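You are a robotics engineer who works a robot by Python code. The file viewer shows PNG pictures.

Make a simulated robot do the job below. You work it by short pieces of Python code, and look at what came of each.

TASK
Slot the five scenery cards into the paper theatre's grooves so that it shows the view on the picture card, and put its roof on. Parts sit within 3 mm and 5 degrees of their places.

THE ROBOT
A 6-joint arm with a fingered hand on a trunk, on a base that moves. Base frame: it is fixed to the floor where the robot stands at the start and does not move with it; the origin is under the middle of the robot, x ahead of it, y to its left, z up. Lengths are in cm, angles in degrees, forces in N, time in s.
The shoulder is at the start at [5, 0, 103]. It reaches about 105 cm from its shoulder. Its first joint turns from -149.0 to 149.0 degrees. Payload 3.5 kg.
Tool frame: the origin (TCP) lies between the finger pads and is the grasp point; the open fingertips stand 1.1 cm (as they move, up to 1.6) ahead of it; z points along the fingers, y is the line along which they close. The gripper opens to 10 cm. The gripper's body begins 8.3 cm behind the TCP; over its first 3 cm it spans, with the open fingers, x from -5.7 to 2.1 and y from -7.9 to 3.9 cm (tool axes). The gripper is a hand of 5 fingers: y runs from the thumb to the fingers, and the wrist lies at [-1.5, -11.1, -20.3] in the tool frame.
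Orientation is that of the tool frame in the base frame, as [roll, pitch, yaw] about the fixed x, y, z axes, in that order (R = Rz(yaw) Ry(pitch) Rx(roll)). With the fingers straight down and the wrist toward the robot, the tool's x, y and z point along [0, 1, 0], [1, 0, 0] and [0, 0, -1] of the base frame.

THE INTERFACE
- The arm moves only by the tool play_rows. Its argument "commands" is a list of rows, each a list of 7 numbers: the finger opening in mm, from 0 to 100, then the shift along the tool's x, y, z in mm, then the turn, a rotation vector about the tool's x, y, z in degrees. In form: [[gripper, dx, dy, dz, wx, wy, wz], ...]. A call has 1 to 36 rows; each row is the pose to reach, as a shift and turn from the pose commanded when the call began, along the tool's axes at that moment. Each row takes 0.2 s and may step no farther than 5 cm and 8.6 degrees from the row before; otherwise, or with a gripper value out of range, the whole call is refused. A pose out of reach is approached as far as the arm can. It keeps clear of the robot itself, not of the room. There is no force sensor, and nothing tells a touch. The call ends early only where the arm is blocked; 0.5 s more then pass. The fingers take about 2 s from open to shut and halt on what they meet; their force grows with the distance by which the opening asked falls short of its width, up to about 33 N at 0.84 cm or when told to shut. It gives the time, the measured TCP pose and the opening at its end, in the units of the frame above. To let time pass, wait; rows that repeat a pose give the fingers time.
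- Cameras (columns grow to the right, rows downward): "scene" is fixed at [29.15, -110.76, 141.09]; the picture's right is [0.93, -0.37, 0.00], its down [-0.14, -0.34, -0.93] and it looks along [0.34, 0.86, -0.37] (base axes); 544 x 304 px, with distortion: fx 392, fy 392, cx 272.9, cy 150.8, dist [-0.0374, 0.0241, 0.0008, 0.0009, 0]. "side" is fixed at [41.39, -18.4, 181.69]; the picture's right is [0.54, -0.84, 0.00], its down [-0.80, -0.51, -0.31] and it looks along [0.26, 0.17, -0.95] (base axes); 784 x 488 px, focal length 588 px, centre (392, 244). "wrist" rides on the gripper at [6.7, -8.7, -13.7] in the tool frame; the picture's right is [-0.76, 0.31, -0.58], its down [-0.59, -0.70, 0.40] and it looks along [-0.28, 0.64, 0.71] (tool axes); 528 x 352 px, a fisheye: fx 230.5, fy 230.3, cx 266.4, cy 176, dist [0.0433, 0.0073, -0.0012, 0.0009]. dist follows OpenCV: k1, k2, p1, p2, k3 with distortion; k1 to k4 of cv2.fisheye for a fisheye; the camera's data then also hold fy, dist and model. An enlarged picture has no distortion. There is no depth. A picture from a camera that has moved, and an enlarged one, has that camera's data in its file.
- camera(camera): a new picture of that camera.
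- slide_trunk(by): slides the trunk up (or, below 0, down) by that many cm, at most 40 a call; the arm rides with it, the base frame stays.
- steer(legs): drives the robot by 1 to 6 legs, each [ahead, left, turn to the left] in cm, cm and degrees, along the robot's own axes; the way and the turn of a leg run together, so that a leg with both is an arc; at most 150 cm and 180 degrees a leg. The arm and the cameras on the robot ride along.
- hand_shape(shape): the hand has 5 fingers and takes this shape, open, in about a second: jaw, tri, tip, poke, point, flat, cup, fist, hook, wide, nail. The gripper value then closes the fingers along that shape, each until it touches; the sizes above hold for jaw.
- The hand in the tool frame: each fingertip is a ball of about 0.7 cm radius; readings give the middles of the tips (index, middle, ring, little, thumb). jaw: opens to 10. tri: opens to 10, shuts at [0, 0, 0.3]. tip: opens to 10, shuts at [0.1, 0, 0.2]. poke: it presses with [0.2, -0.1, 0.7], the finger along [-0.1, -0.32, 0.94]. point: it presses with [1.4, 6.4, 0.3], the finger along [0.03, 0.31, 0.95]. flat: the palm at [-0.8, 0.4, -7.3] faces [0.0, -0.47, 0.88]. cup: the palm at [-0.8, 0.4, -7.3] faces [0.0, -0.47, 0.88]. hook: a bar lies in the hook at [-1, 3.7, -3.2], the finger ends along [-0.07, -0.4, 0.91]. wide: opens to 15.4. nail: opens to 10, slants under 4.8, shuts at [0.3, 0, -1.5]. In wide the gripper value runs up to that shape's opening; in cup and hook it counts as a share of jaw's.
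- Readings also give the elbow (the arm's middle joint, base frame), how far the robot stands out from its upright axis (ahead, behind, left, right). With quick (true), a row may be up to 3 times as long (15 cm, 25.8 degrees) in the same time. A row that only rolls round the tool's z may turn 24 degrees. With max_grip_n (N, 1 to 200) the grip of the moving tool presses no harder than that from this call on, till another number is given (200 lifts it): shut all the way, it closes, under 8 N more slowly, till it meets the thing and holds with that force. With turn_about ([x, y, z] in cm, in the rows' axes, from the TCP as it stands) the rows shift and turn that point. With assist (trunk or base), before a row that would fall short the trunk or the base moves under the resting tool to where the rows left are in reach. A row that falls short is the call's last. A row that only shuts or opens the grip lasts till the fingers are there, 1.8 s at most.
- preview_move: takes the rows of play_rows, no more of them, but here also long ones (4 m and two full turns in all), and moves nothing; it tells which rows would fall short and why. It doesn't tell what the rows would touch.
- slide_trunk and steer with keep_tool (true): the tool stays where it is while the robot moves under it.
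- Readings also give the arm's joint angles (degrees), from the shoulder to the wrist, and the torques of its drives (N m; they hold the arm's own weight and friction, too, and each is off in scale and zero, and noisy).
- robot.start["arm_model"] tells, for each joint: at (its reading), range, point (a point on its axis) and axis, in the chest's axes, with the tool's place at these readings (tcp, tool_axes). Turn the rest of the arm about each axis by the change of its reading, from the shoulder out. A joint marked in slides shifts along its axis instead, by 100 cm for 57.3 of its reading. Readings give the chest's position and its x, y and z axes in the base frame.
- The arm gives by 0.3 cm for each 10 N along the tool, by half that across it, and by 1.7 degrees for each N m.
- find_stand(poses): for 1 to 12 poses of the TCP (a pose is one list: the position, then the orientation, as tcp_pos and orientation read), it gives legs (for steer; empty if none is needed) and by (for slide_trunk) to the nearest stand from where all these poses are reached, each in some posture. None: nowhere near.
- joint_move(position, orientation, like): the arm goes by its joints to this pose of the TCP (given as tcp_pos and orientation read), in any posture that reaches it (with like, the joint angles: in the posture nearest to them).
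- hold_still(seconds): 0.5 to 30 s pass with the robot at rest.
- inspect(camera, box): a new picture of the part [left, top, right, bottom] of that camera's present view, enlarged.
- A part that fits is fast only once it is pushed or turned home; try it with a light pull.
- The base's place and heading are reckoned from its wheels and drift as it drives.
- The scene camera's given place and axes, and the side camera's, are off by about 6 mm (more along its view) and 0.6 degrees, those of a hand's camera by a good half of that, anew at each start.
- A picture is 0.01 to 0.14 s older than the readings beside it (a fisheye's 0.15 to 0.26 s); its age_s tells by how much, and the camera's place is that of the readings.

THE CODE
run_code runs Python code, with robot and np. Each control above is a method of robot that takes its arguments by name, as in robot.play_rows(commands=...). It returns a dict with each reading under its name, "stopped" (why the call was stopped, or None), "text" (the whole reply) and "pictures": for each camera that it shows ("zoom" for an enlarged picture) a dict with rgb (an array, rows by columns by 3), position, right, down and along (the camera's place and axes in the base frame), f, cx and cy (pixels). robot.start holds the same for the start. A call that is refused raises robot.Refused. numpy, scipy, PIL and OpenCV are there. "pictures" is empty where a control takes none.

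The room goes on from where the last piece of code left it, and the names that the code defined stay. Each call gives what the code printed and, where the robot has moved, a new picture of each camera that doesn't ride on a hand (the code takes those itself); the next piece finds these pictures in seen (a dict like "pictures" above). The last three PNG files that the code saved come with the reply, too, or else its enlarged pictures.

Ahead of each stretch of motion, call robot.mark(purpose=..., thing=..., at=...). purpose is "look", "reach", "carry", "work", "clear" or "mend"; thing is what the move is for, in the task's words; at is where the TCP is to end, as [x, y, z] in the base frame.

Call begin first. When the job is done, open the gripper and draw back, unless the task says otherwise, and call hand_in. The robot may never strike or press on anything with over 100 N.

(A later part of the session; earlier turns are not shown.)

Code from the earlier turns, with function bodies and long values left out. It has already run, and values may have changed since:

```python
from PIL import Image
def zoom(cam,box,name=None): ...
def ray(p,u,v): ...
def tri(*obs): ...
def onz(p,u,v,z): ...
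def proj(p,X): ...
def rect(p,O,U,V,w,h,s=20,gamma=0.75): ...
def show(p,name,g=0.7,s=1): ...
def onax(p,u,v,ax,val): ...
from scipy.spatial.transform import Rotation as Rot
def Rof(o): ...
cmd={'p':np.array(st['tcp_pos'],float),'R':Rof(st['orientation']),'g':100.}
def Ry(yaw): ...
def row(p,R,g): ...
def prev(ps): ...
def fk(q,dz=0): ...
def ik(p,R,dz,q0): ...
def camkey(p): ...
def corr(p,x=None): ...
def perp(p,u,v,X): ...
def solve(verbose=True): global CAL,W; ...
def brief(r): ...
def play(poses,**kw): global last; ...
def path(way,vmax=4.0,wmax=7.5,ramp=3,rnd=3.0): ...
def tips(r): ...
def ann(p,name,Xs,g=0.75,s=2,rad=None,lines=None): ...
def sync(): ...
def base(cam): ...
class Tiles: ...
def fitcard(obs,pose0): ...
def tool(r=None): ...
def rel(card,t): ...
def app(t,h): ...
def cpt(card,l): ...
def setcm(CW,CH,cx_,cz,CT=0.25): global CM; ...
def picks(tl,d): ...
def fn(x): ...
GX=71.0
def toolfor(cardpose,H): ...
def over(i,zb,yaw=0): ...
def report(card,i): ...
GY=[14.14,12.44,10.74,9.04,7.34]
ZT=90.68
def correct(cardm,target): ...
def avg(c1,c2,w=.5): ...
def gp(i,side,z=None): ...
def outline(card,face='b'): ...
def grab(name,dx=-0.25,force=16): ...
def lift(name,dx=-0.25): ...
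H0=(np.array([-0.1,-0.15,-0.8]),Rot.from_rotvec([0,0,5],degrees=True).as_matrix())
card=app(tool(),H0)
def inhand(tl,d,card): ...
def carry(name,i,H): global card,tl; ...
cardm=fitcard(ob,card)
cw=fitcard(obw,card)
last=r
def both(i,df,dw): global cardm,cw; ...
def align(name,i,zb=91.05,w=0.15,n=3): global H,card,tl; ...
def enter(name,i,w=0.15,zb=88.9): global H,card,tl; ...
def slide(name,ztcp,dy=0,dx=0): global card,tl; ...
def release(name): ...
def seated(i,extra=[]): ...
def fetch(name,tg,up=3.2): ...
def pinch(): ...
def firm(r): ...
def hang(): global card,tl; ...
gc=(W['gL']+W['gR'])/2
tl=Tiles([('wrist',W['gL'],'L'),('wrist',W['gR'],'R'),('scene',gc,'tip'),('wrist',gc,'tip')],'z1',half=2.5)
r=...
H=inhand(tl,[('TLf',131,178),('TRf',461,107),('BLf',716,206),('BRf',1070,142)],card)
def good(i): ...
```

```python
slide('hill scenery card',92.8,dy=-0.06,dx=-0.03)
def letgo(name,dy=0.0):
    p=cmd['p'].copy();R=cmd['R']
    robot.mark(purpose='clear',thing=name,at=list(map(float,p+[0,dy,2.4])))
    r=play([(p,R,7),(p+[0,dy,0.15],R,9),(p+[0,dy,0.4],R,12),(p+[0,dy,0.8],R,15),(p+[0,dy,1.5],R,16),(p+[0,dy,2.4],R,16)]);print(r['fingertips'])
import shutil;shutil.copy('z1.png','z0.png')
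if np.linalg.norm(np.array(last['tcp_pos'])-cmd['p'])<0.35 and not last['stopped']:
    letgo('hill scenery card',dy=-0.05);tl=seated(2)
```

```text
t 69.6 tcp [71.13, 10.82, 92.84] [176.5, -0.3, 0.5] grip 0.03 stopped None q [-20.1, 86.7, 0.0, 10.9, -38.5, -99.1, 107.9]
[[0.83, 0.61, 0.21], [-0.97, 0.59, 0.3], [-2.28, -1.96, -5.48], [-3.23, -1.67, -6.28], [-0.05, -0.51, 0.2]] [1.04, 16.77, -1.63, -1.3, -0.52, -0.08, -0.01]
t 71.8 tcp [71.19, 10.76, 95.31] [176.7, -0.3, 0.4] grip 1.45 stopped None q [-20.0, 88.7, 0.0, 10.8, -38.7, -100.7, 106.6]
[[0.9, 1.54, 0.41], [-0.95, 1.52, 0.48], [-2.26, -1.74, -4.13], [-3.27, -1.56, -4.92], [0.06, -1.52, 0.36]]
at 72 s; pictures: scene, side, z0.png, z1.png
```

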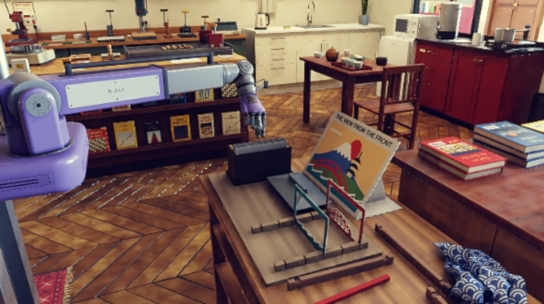

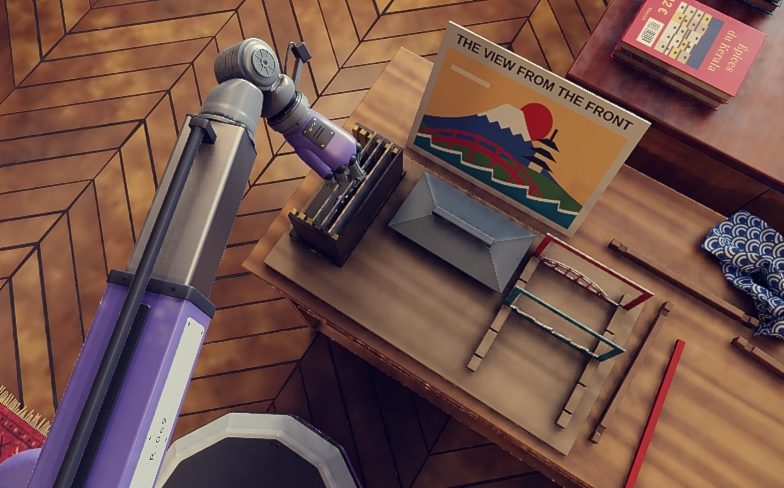

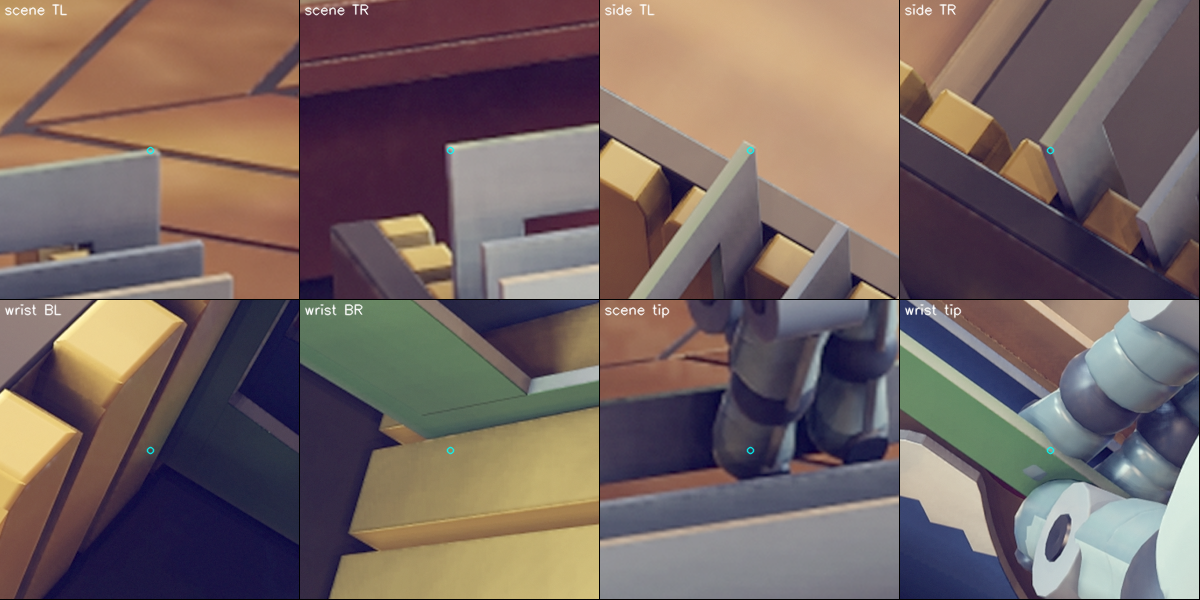

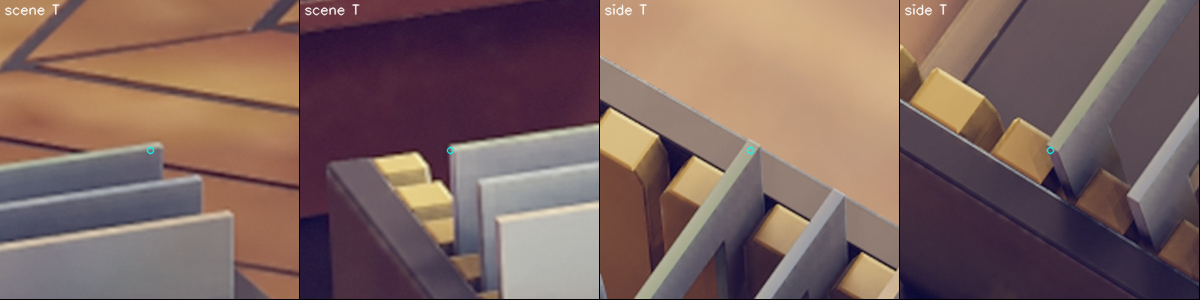

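```python
def take(name,kL,kR):
    global tl
    gc=(W[kL]+W[kR])/2
    r=fetch(name,[gc[0]+0.12,gc[1],90.85])
    tl=Tiles([('wrist',W[kL],'L'),('wrist',W[kR],'R'),('scene',gc,'tip'),('wrist',gc,'tip')],'z1',half=2.5)
    if np.linalg.norm(np.array(r['tcp_pos'])-cmd['p'])<0.35:
        r=pinch()
        if firm(r):
            lift(name,dx=-0.4);hang()
H0=(np.array([-0.1,-0.05,-0.75]),Rot.from_rotvec([0,0,3],degrees=True).as_matrix())
take('bridge scenery card','rL','rR')
```

```text
18
t 75.9 tcp [80.63, -31.93, 90.89] [180.0, -0.3, 89.8] grip 1.46 stopped None q [28.0, 85.8, 0.0, 13.5, 21.2, -53.3, -35.6]
t 77.6 tcp [80.61, -31.94, 90.92] [180.0, -0.2, 89.9] grip 0.16 stopped None q [28.0, 85.8, 0.0, 13.5, 21.3, -53.3, -35.7]
[[0.2, 0.66, 0.09], [-0.84, 0.57, 0.41], [-2.34, -1.74, -4.67], [-3.19, -1.71, -5.58], [-0.11, -0.54, 0.16]]
t 80.6 tcp [80.25, -31.92, 105.24] [180.0, -0.2, 89.8] grip 0.13 stopped None q [28.2, 97.4, 0.0, 13.4, 18.9, -64.2, -31.2]
[[0.82, 0.57, 0.25], [-0.81, 0.5, 0.3], [-2.29, -2.04, -5.52], [-3.17, -1.83, -6.29], [0.01, -0.67, 0.34]]
at 81 s; pictures: scene, side, z1.png, z2.png
```

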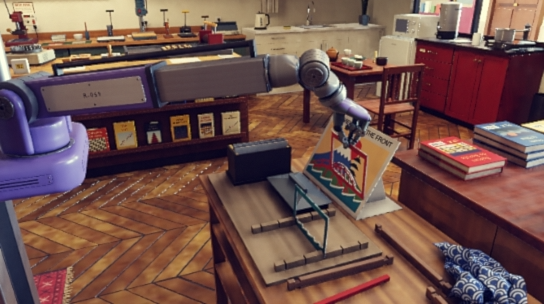

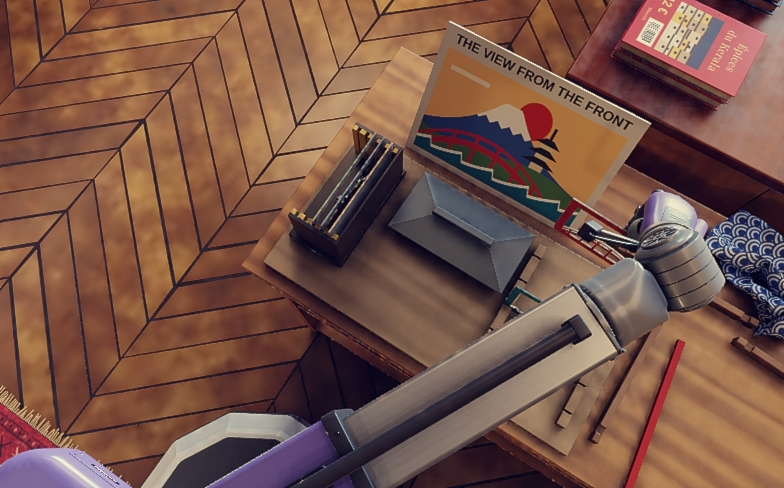

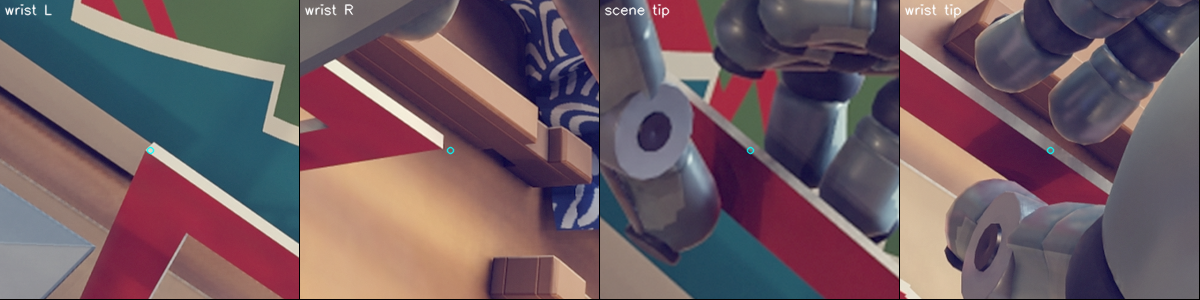

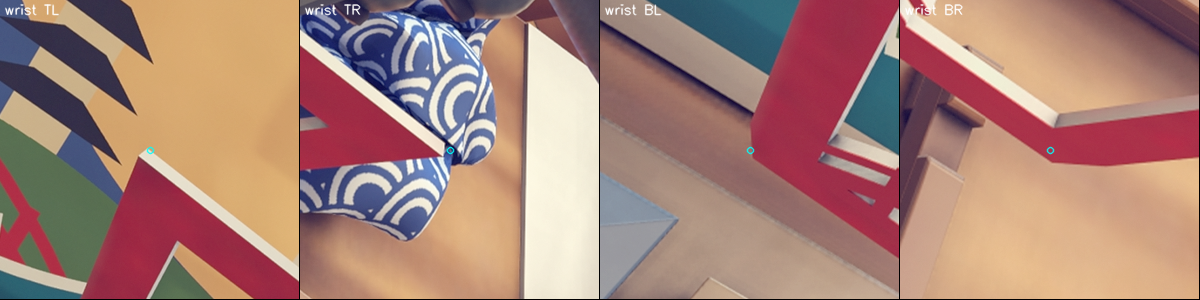

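```python
H=inhand(tl,[('TLf',139,156),('TRf',446,156),('BLf',751,158),('BRf',1052,162)],card)
carry('bridge scenery card',1,H)
```

```text
res [0.01 0.01 0.01 0.01]
in hand [ 0.02 -0.03 -0.63] [-0.08 -0.96  3.45]
17 [ 71.08  12.36 102.82] [179.7   -0.76   3.45]
t 85.1 tcp [71.15, 12.32, 102.92] [179.9, -0.7, 3.4] grip 0.0 stopped None q [-20.6, 95.8, 0.0, 10.6, -36.9, -103.8, 101.2]
[[0.99, 0.6, 0.2], [-0.94, 0.35, 0.32], [-2.29, -2.04, -5.52], [-3.17, -1.83, -6.29], [0.01, -0.67, 0.34]]
at 85 s; pictures: scene, side, z1.png
```

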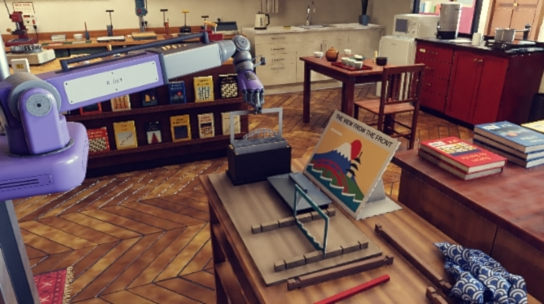

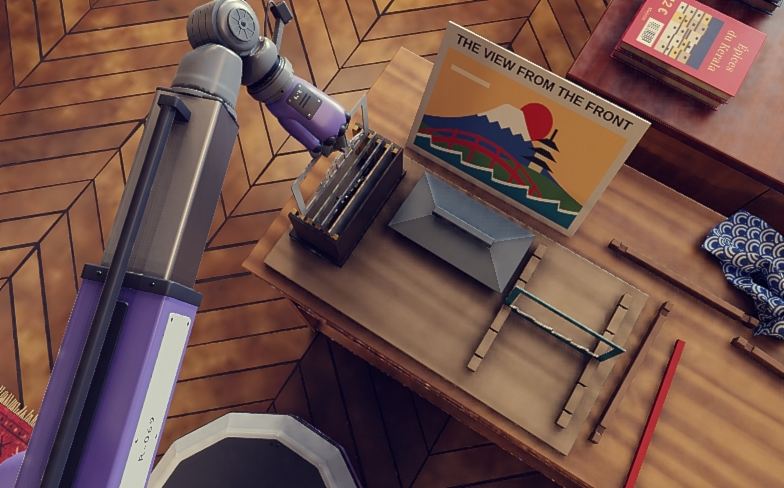

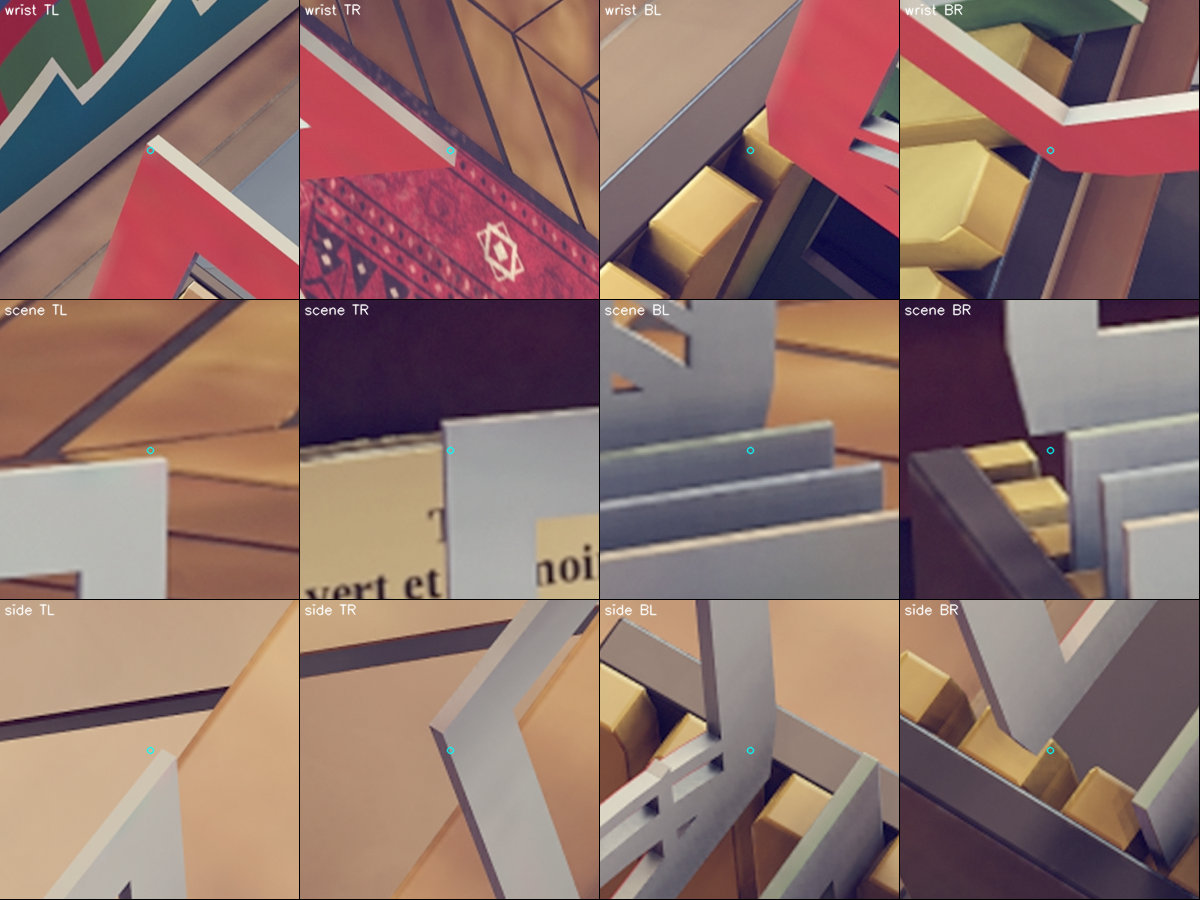

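```python
both(1,[('TLb',167,461),('TRb',447,423),('BRb',1030,434),('TLf',164,750),('TLb',177,758),('TRf',431,728),('TRb',444,736),('BLb',769,778),('SLb',776,722),('BRb',1035,756)],[('TLf',147,144),('TRf',454,167),('BLf',770,143),('BRf',1062,171)])
print(good(1))
```

```text
res [0.04 0.06 0.1  0.08 0.08 0.02 0.01 0.02 0.03 0.05]
TL [ 80.49  12.17 103.34]
TR [ 61.6   12.61 103.73]
BL [79.99 12.12 91.55]
BR [61.6  12.55 91.93]
bottom mid err [-0.2  -0.11  1.06] rot [-0.29  1.18 -1.34]
in hand [-0.1  -0.08 -0.62] [-0.19 -1.9   4.74]
res [0.02 0.01 0.02 0.02]
TL [ 80.59  12.15 103.23]
TR [ 61.7   12.66 103.65]
BL [80.08 12.04 91.44]
BR [61.69 12.54 91.84]
bottom mid err [-0.12 -0.15  0.96] rot [-0.56  1.27 -1.55]
in hand [ 0.01 -0.08 -0.52] [-0.45 -1.99  4.95]
[-0.2  -0.11  1.06] [ 0.27 -0.08  0.21]
True
at 85 s; pictures: none, as the robot has not moved
```

```python
enter('bridge scenery card',1,w=0.3)
```

```text
in hand [ 0.01 -0.03 -0.69] [-0.07 -2.    4.84]
t 86.9 tcp [71.14, 12.47, 100.2] [179.9, -2.1, 4.7] grip 0.0 stopped None q [-20.8, 93.5, 0.0, 10.1, -36.8, -100.2, 102.6]
[[0.99, 0.6, 0.2], [-0.94, 0.35, 0.32], [-2.29, -2.04, -5.52], [-3.17, -1.83, -6.29], [0.01, -0.67, 0.34]]
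at 87 s; pictures: scene, side, z1.png
```

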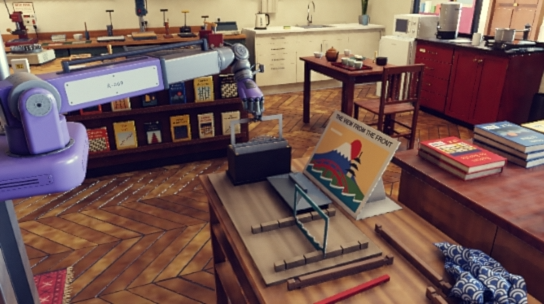

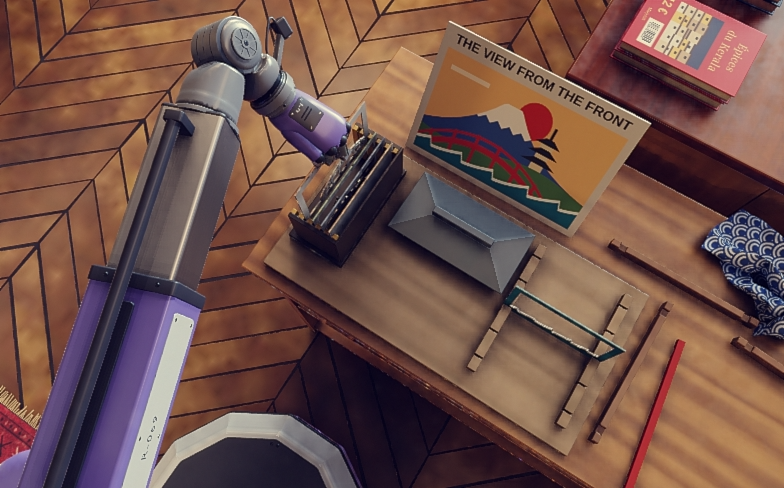

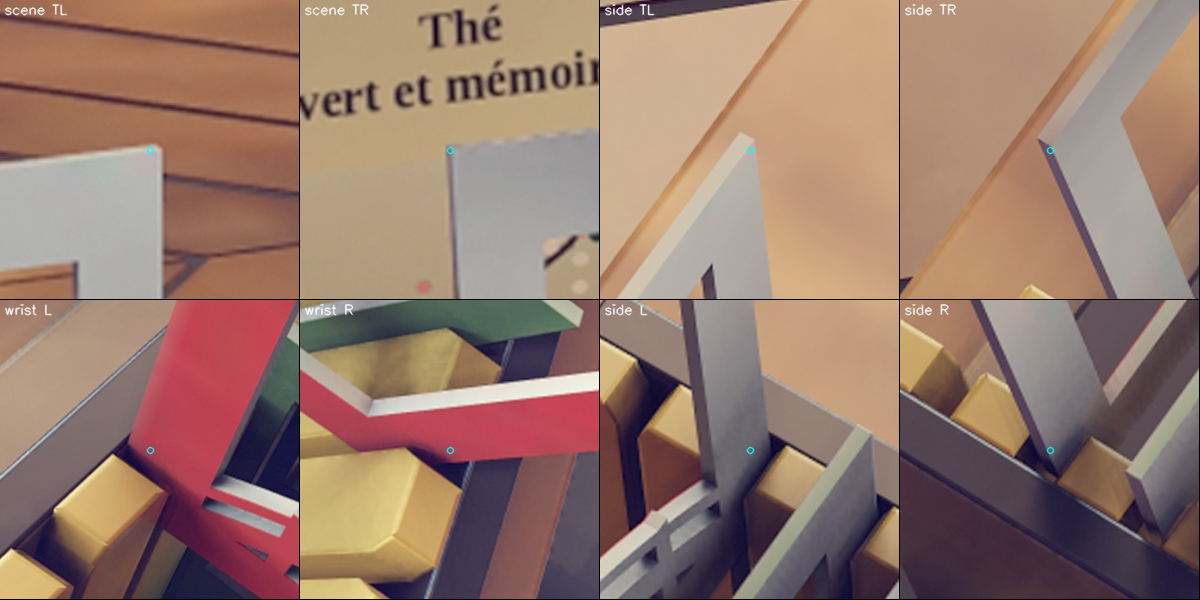

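```python
slide('bridge scenery card',92.8,dy=-0.08,dx=-0.12)
shutil.copy('z1.png','z0.png')
if np.linalg.norm(np.array(last['tcp_pos'])-cmd['p'])<0.4 and not last['stopped']:
    letgo('bridge scenery card',dy=-0.05);tl=seated(1)
```

```text
t 88.8 tcp [70.96, 12.3, 92.87] [179.9, -2.1, 4.7] grip 0.0 stopped None q [-20.7, 87.2, 0.0, 10.1, -36.4, -95.0, 106.2]
[[0.58, 0.46, 0.19], [-0.94, 0.35, 0.32], [-2.29, -2.04, -5.52], [-3.17, -1.83, -6.29], [-0.09, -0.72, 0.32]] [0.05, 15.51, -1.54, -2.87, -0.24, -0.3, -0.21]
t 91.0 tcp [70.89, 12.42, 95.25] [179.9, -2.1, 4.7] grip 1.48 stopped None q [-20.7, 89.2, 0.0, 10.0, -36.5, -96.7, 105.0]
[[0.94, 1.48, 0.38], [-0.76, 1.45, 0.47], [-2.38, -1.54, -4.15], [-3.34, -1.58, -4.91], [0.01, -1.6, 0.31]]
at 91 s; pictures: scene, side, z0.png, z1.png
```

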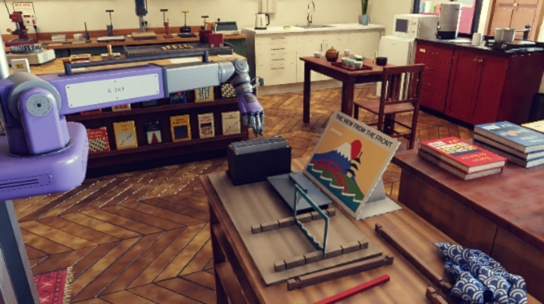

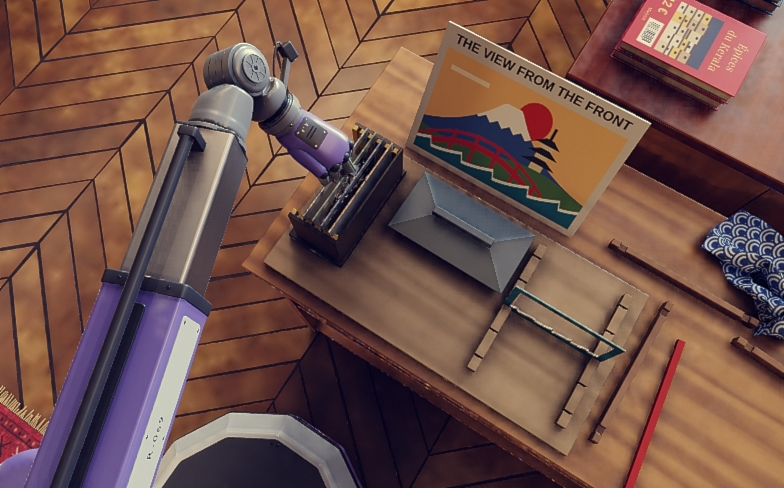

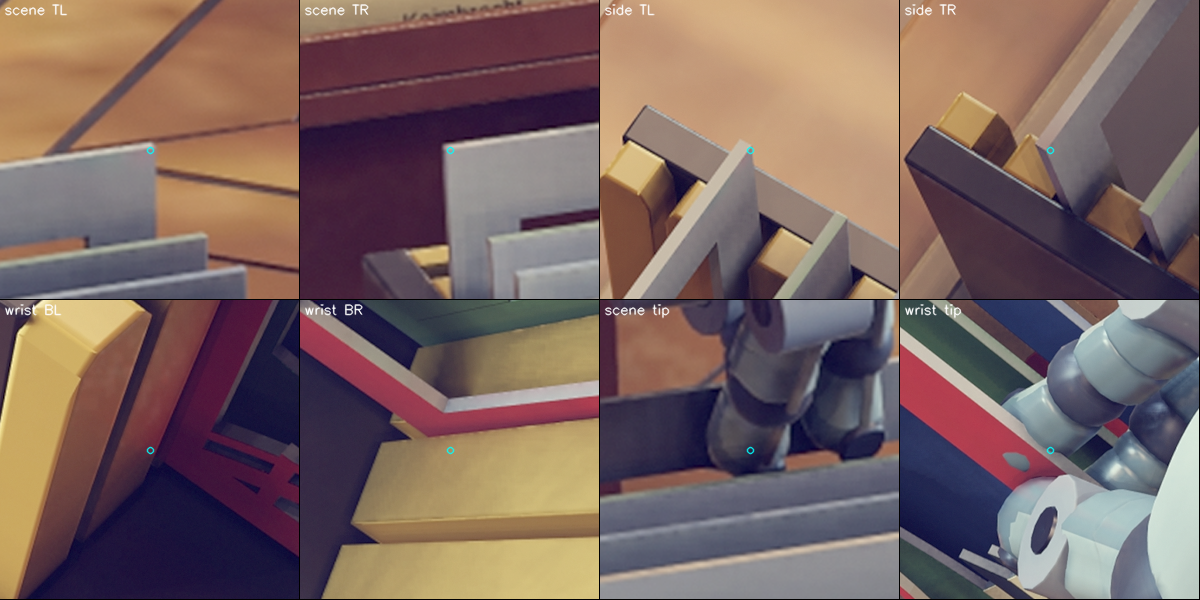

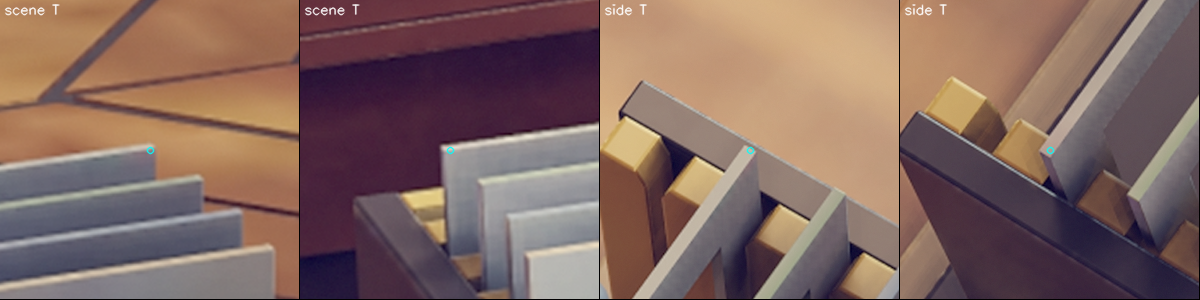

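```python
take('waves scenery card','tL','tR')
```

```text
17
t 95.3 tcp [70.14, -31.98, 90.75] [-179.9, -0.4, 89.8] grip 1.47 stopped None q [32.5, 85.0, 0.0, 8.4, 24.1, -54.6, -41.1]
t 97.2 tcp [70.13, -31.99, 90.75] [180.0, -0.4, 89.8] grip 0.0 stopped None q [32.5, 85.0, 0.0, 8.4, 24.1, -54.6, -41.1]
[[1.02, 0.37, 0.11], [-0.73, 0.35, 0.36], [-2.26, -1.91, -5.01], [-3.23, -1.78, -6.06], [-0.06, -0.7, 0.19]]
t 99.7 tcp [69.89, -31.97, 105.33] [-179.9, -0.4, 89.8] grip 0.0 stopped None q [32.8, 98.3, 0.0, 8.3, 21.4, -67.0, -35.5]
[[1.02, 0.37, 0.11], [-0.73, 0.35, 0.36], [-2.29, -2.04, -5.49], [-3.19, -1.72, -6.12], [-0.06, -0.7, 0.19]]
at 100 s; pictures: scene, side, z1.png, z2.png
```

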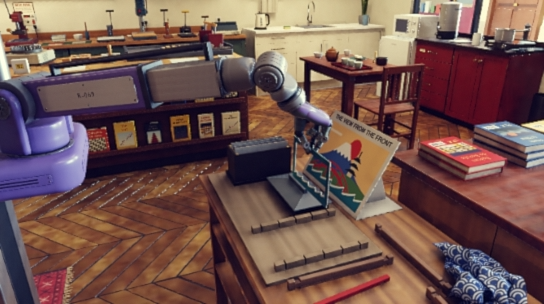

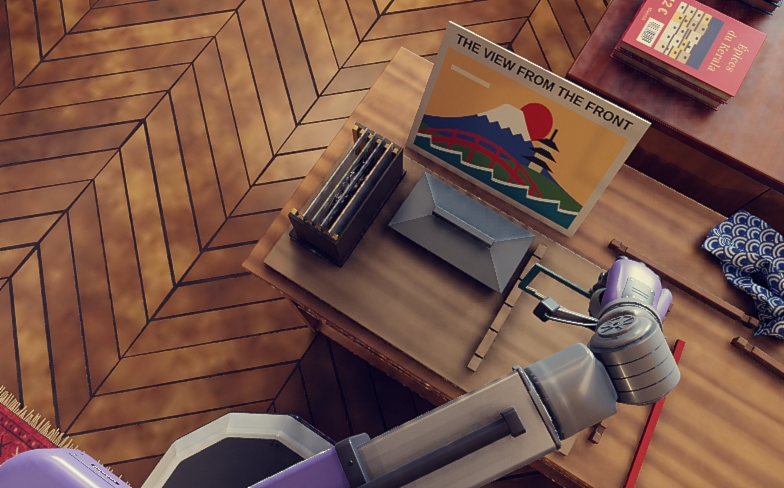

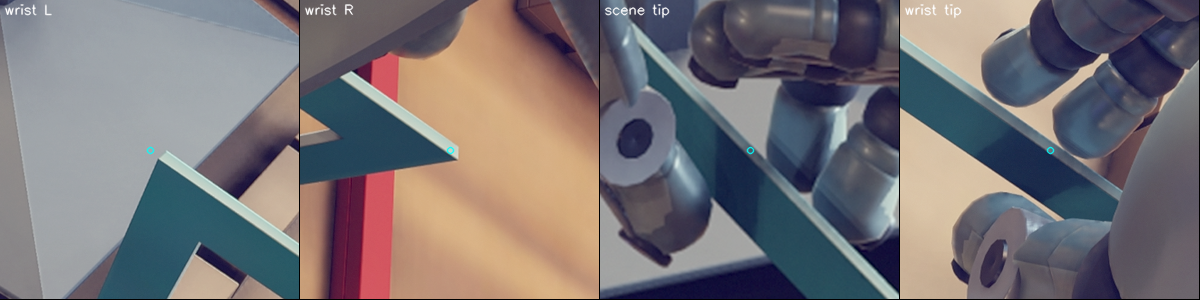

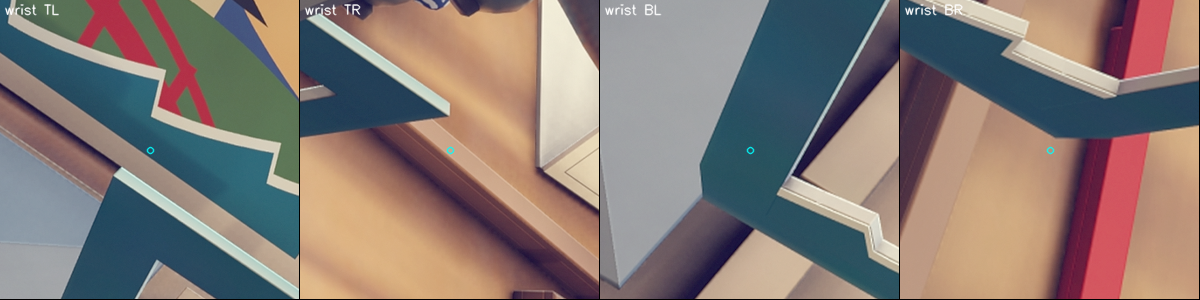

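```python
H=inhand(tl,[('TLf',114,176),('TRf',449,116),('BLf',701,196),('BRf',1056,137)],card)
carry('waves scenery card',0,H)
```

```text
res [0.02 0.02 0.04 0.04]
in hand [ 0.01 -0.06 -0.74] [ 1.37 -0.31 -0.9 ]
17 [ 71.07  14.   102.7 ] [178.28  -0.13  -0.9 ]
t 103.7 tcp [71.15, 14.04, 102.84] [178.5, 0.1, -0.8] grip 0.0 stopped None q [-22.0, 95.5, 0.0, 11.7, -37.3, -107.8, 105.4]
[[0.75, 0.44, 0.09], [-0.73, 0.35, 0.36], [-2.29, -2.04, -5.49], [-3.19, -1.72, -6.12], [-0.03, -0.66, 0.31]]
at 104 s; pictures: scene, side, z1.png
```

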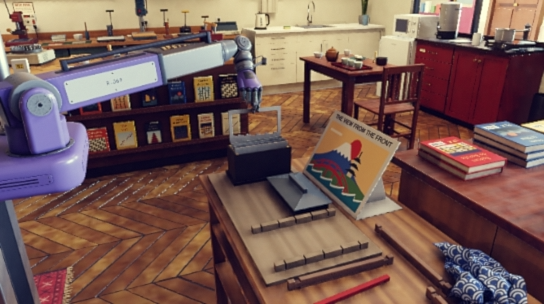

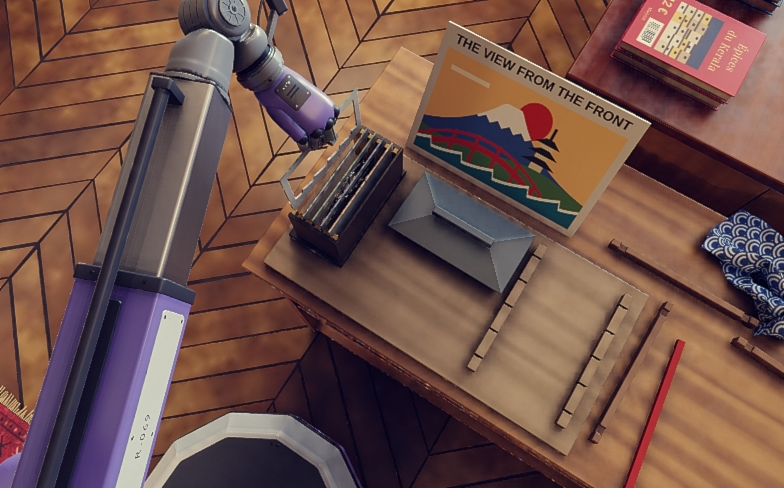

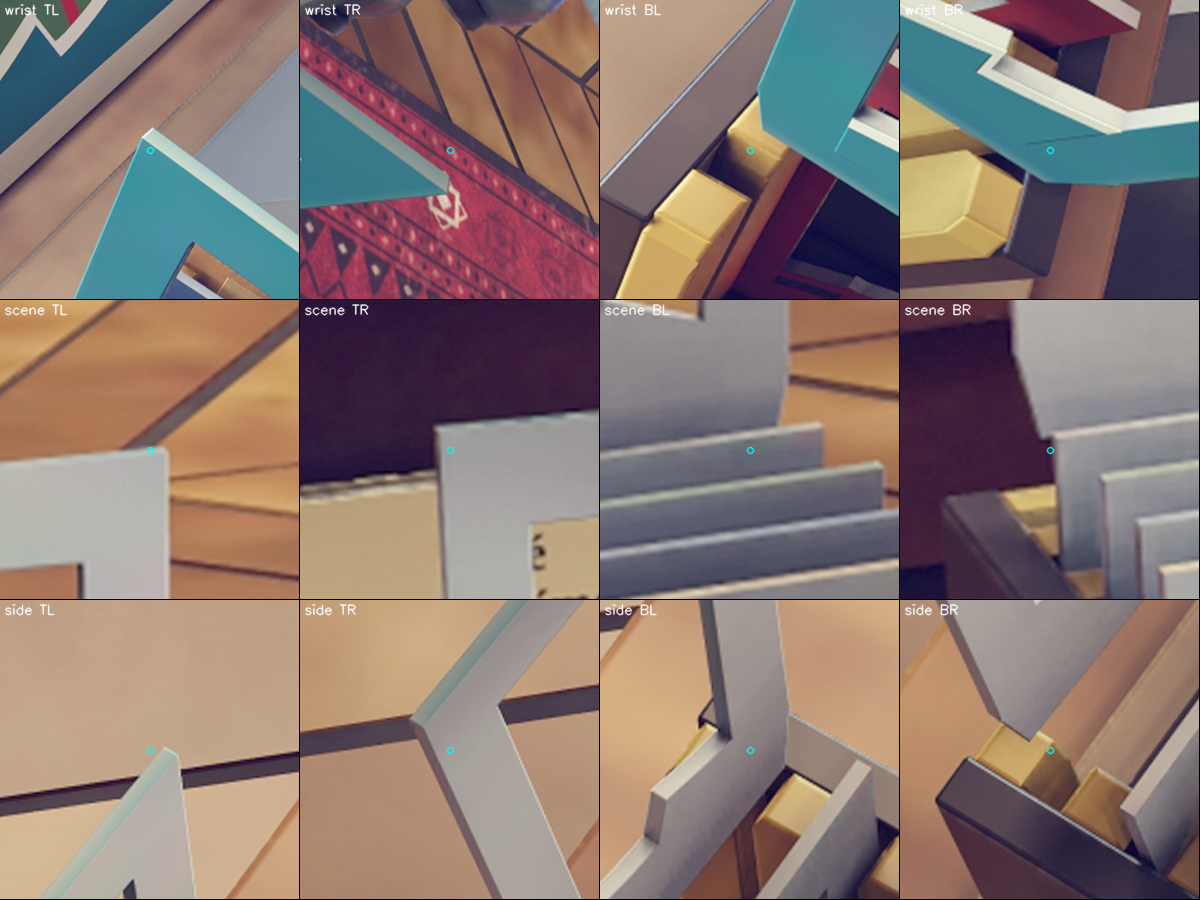

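```python
both(0,[('TLb',167,452),('TRb',440,428),('BRb',1038,437),('TLf',165,747),('TLb',178,755),('TRf',411,719),('TRb',424,728),('BLb',784,766),('SLb',790,712),('BRb',1030,741)],[('TLf',141,137),('TRf',448,192),('BLf',762,129),('BRf',1041,181)])
if good(0): enter('waves scenery card',0,w=0.3)
```

```text
res [0.04 0.06 0.1  0.07 0.07 0.01 0.01 0.05 0.03 0.05]
TL [ 80.48  13.83 103.48]
TR [ 61.59  14.67 103.57]
BL [80.17 13.68 91.69]
BR [61.79 14.49 91.77]
bottom mid err [-0.02 -0.05  1.05] rot [-0.81  0.27 -2.54]
in hand [-0.12 -0.19 -0.69] [ 0.69 -0.18  1.73]
res [0.01 0.01 0.01 0.02]
TL [ 80.64  13.9  103.36]
TR [ 61.76  14.7  103.55]
BL [80.27 13.7  91.57]
BR [61.88 14.48 91.75]
bottom mid err [ 0.07 -0.05  0.98] rot [-1.04  0.6  -2.42]
in hand [ 0.05 -0.24 -0.62] [ 0.46 -0.51  1.62]
[-0.02 -0.05  1.05] [ 0.22 -0.34 -0.11]
in hand [ 0.02 -0.24 -0.81] [ 0.83 -0.51  1.59]
t 105.3 tcp [71.03, 14.04, 100.06] [179.2, -0.3, 1.6] grip 0.0 stopped None q [-22.0, 93.2, 0.0, 11.2, -36.7, -104.1, 104.9]
[[1.21, 0.17, 0.04], [-0.72, 0.52, 0.42], [-2.29, -2.04, -5.49], [-3.19, -1.72, -6.12], [0.03, -0.79, 0.25]]
at 105 s; pictures: scene, side, z1.png
```

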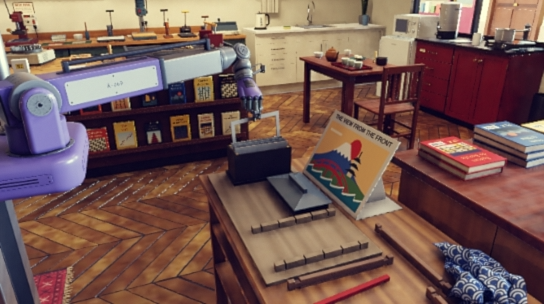

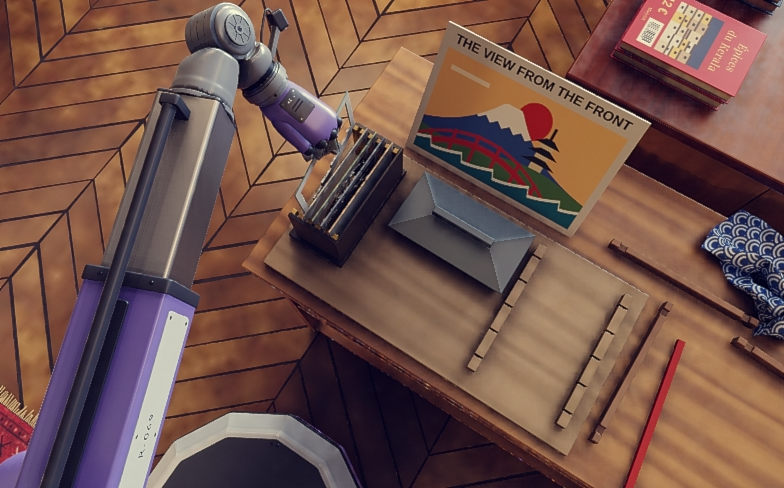

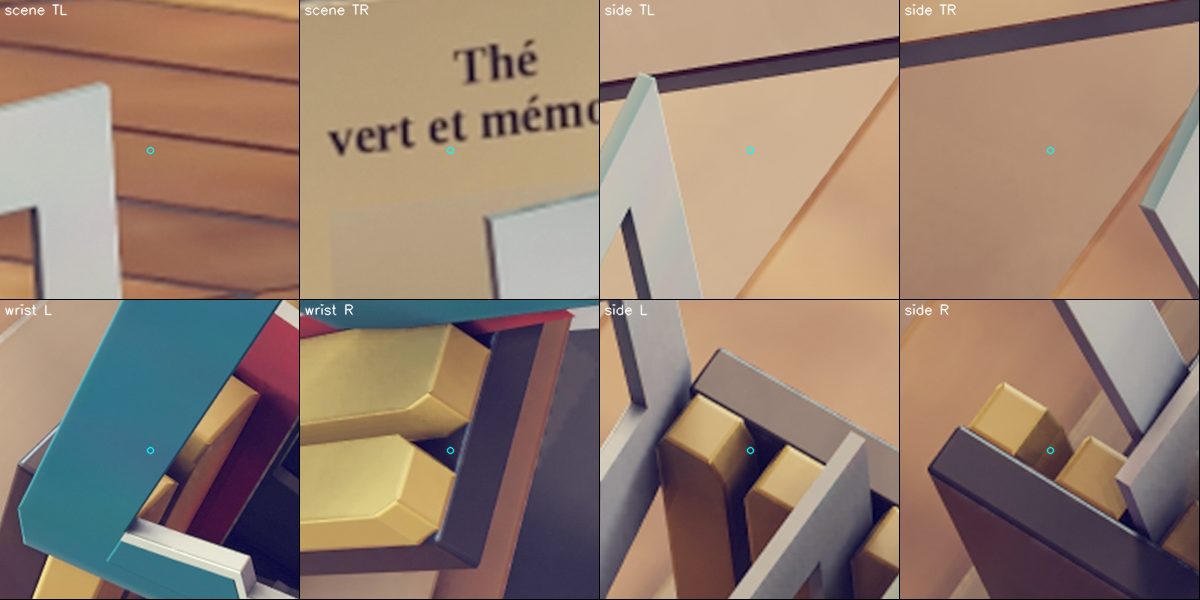

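```python
p=cmd['p']+[0,0,3.0]
robot.mark(purpose='mend',thing='waves scenery card',at=list(map(float,p)))
r=play(path([(p,cmd['R'],0)],vmax=1.2,ramp=2));print(r['fingertips'])
card=app((cmd['p'],cmd['R']),H)
tl=Tiles([(c,cpt(card,l),l) for c in('wrist','scene','side') for l in ['TL','TR','BL','BR']],'z1',half=3)
tp=Tiles([(c,card[0]+[0,0,-.5],'grip') for c in('wrist','scene')],'z2',half=3,cols=2)
Image.open('z2.png').resize((1000,500),Image.BICUBIC).save('z2.png')
```

```text
t 106.8 tcp [71.0, 14.13, 103.04] [179.2, -0.2, 1.6] grip 0.0 stopped None q [-22.0, 95.7, 0.0, 11.3, -37.1, -106.1, 103.4]
[[0.65, 0.63, 0.17], [-0.87, 0.21, 0.26], [-2.29, -2.04, -5.49], [-3.19, -1.72, -6.12], [0.15, -0.61, 0.21]]
at 107 s; pictures: scene, side, z1.png, z2.png
```

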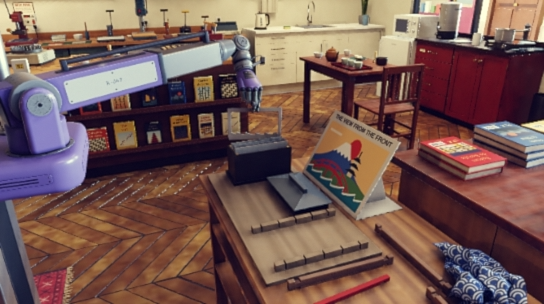

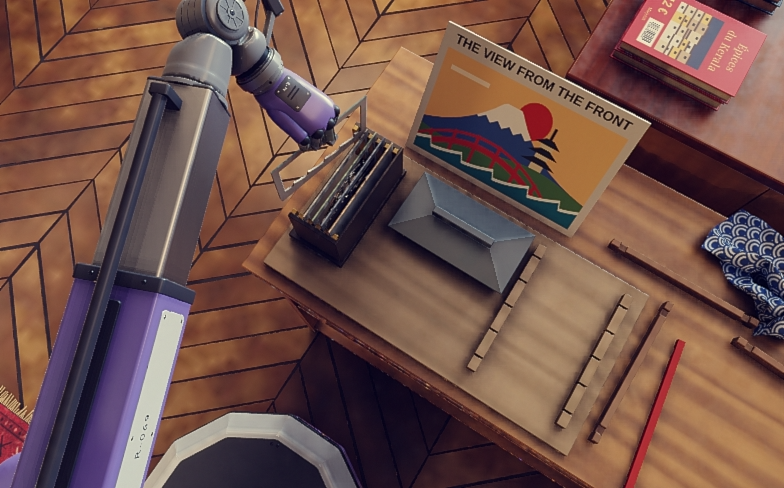

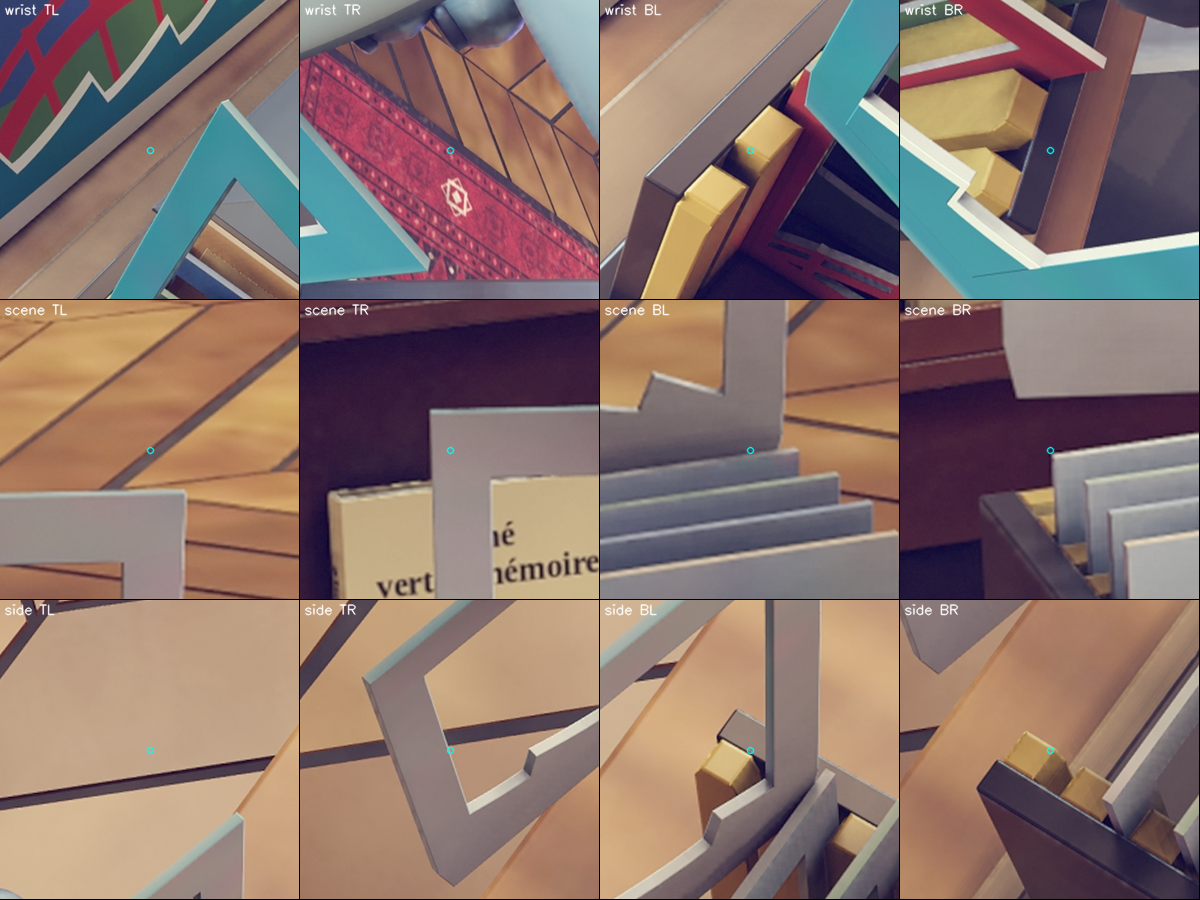

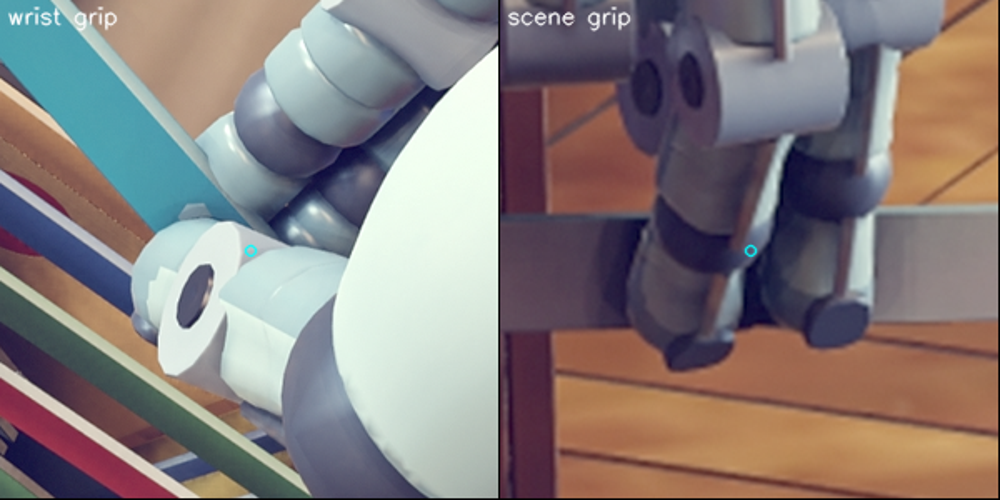

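```python
ims=[]
for k in range(2):
    r=robot.hold_still(seconds=0.8);last=r;print(r['grip_width'],r['fingertips'])
    p=zoom('side',[262,80,392,225]);ims.append(p['rgb'][:,max(0,p['rgb'].shape[1]//2-240):p['rgb'].shape[1]//2+240])
Image.fromarray(np.hstack(ims)).save('z2.png')
tl=Tiles([(c,cpt(card,l),l) for c in('wrist','scene','side') for l in ['TL','TR','BL','BR']],'z1',half=3)
```

```text
0.0 [[0.71, 0.57, 0.21], [-0.87, 0.21, 0.26], [-2.29, -2.04, -5.49], [-3.19, -1.72, -6.12], [0.13, -0.75, 0.19]]
0.0 [[0.71, 0.57, 0.21], [-0.87, 0.21, 0.26], [-2.29, -2.04, -5.49], [-3.19, -1.72, -6.12], [0.13, -0.75, 0.19]]
at 108 s; pictures: scene, side, z2.png, z1.png
```

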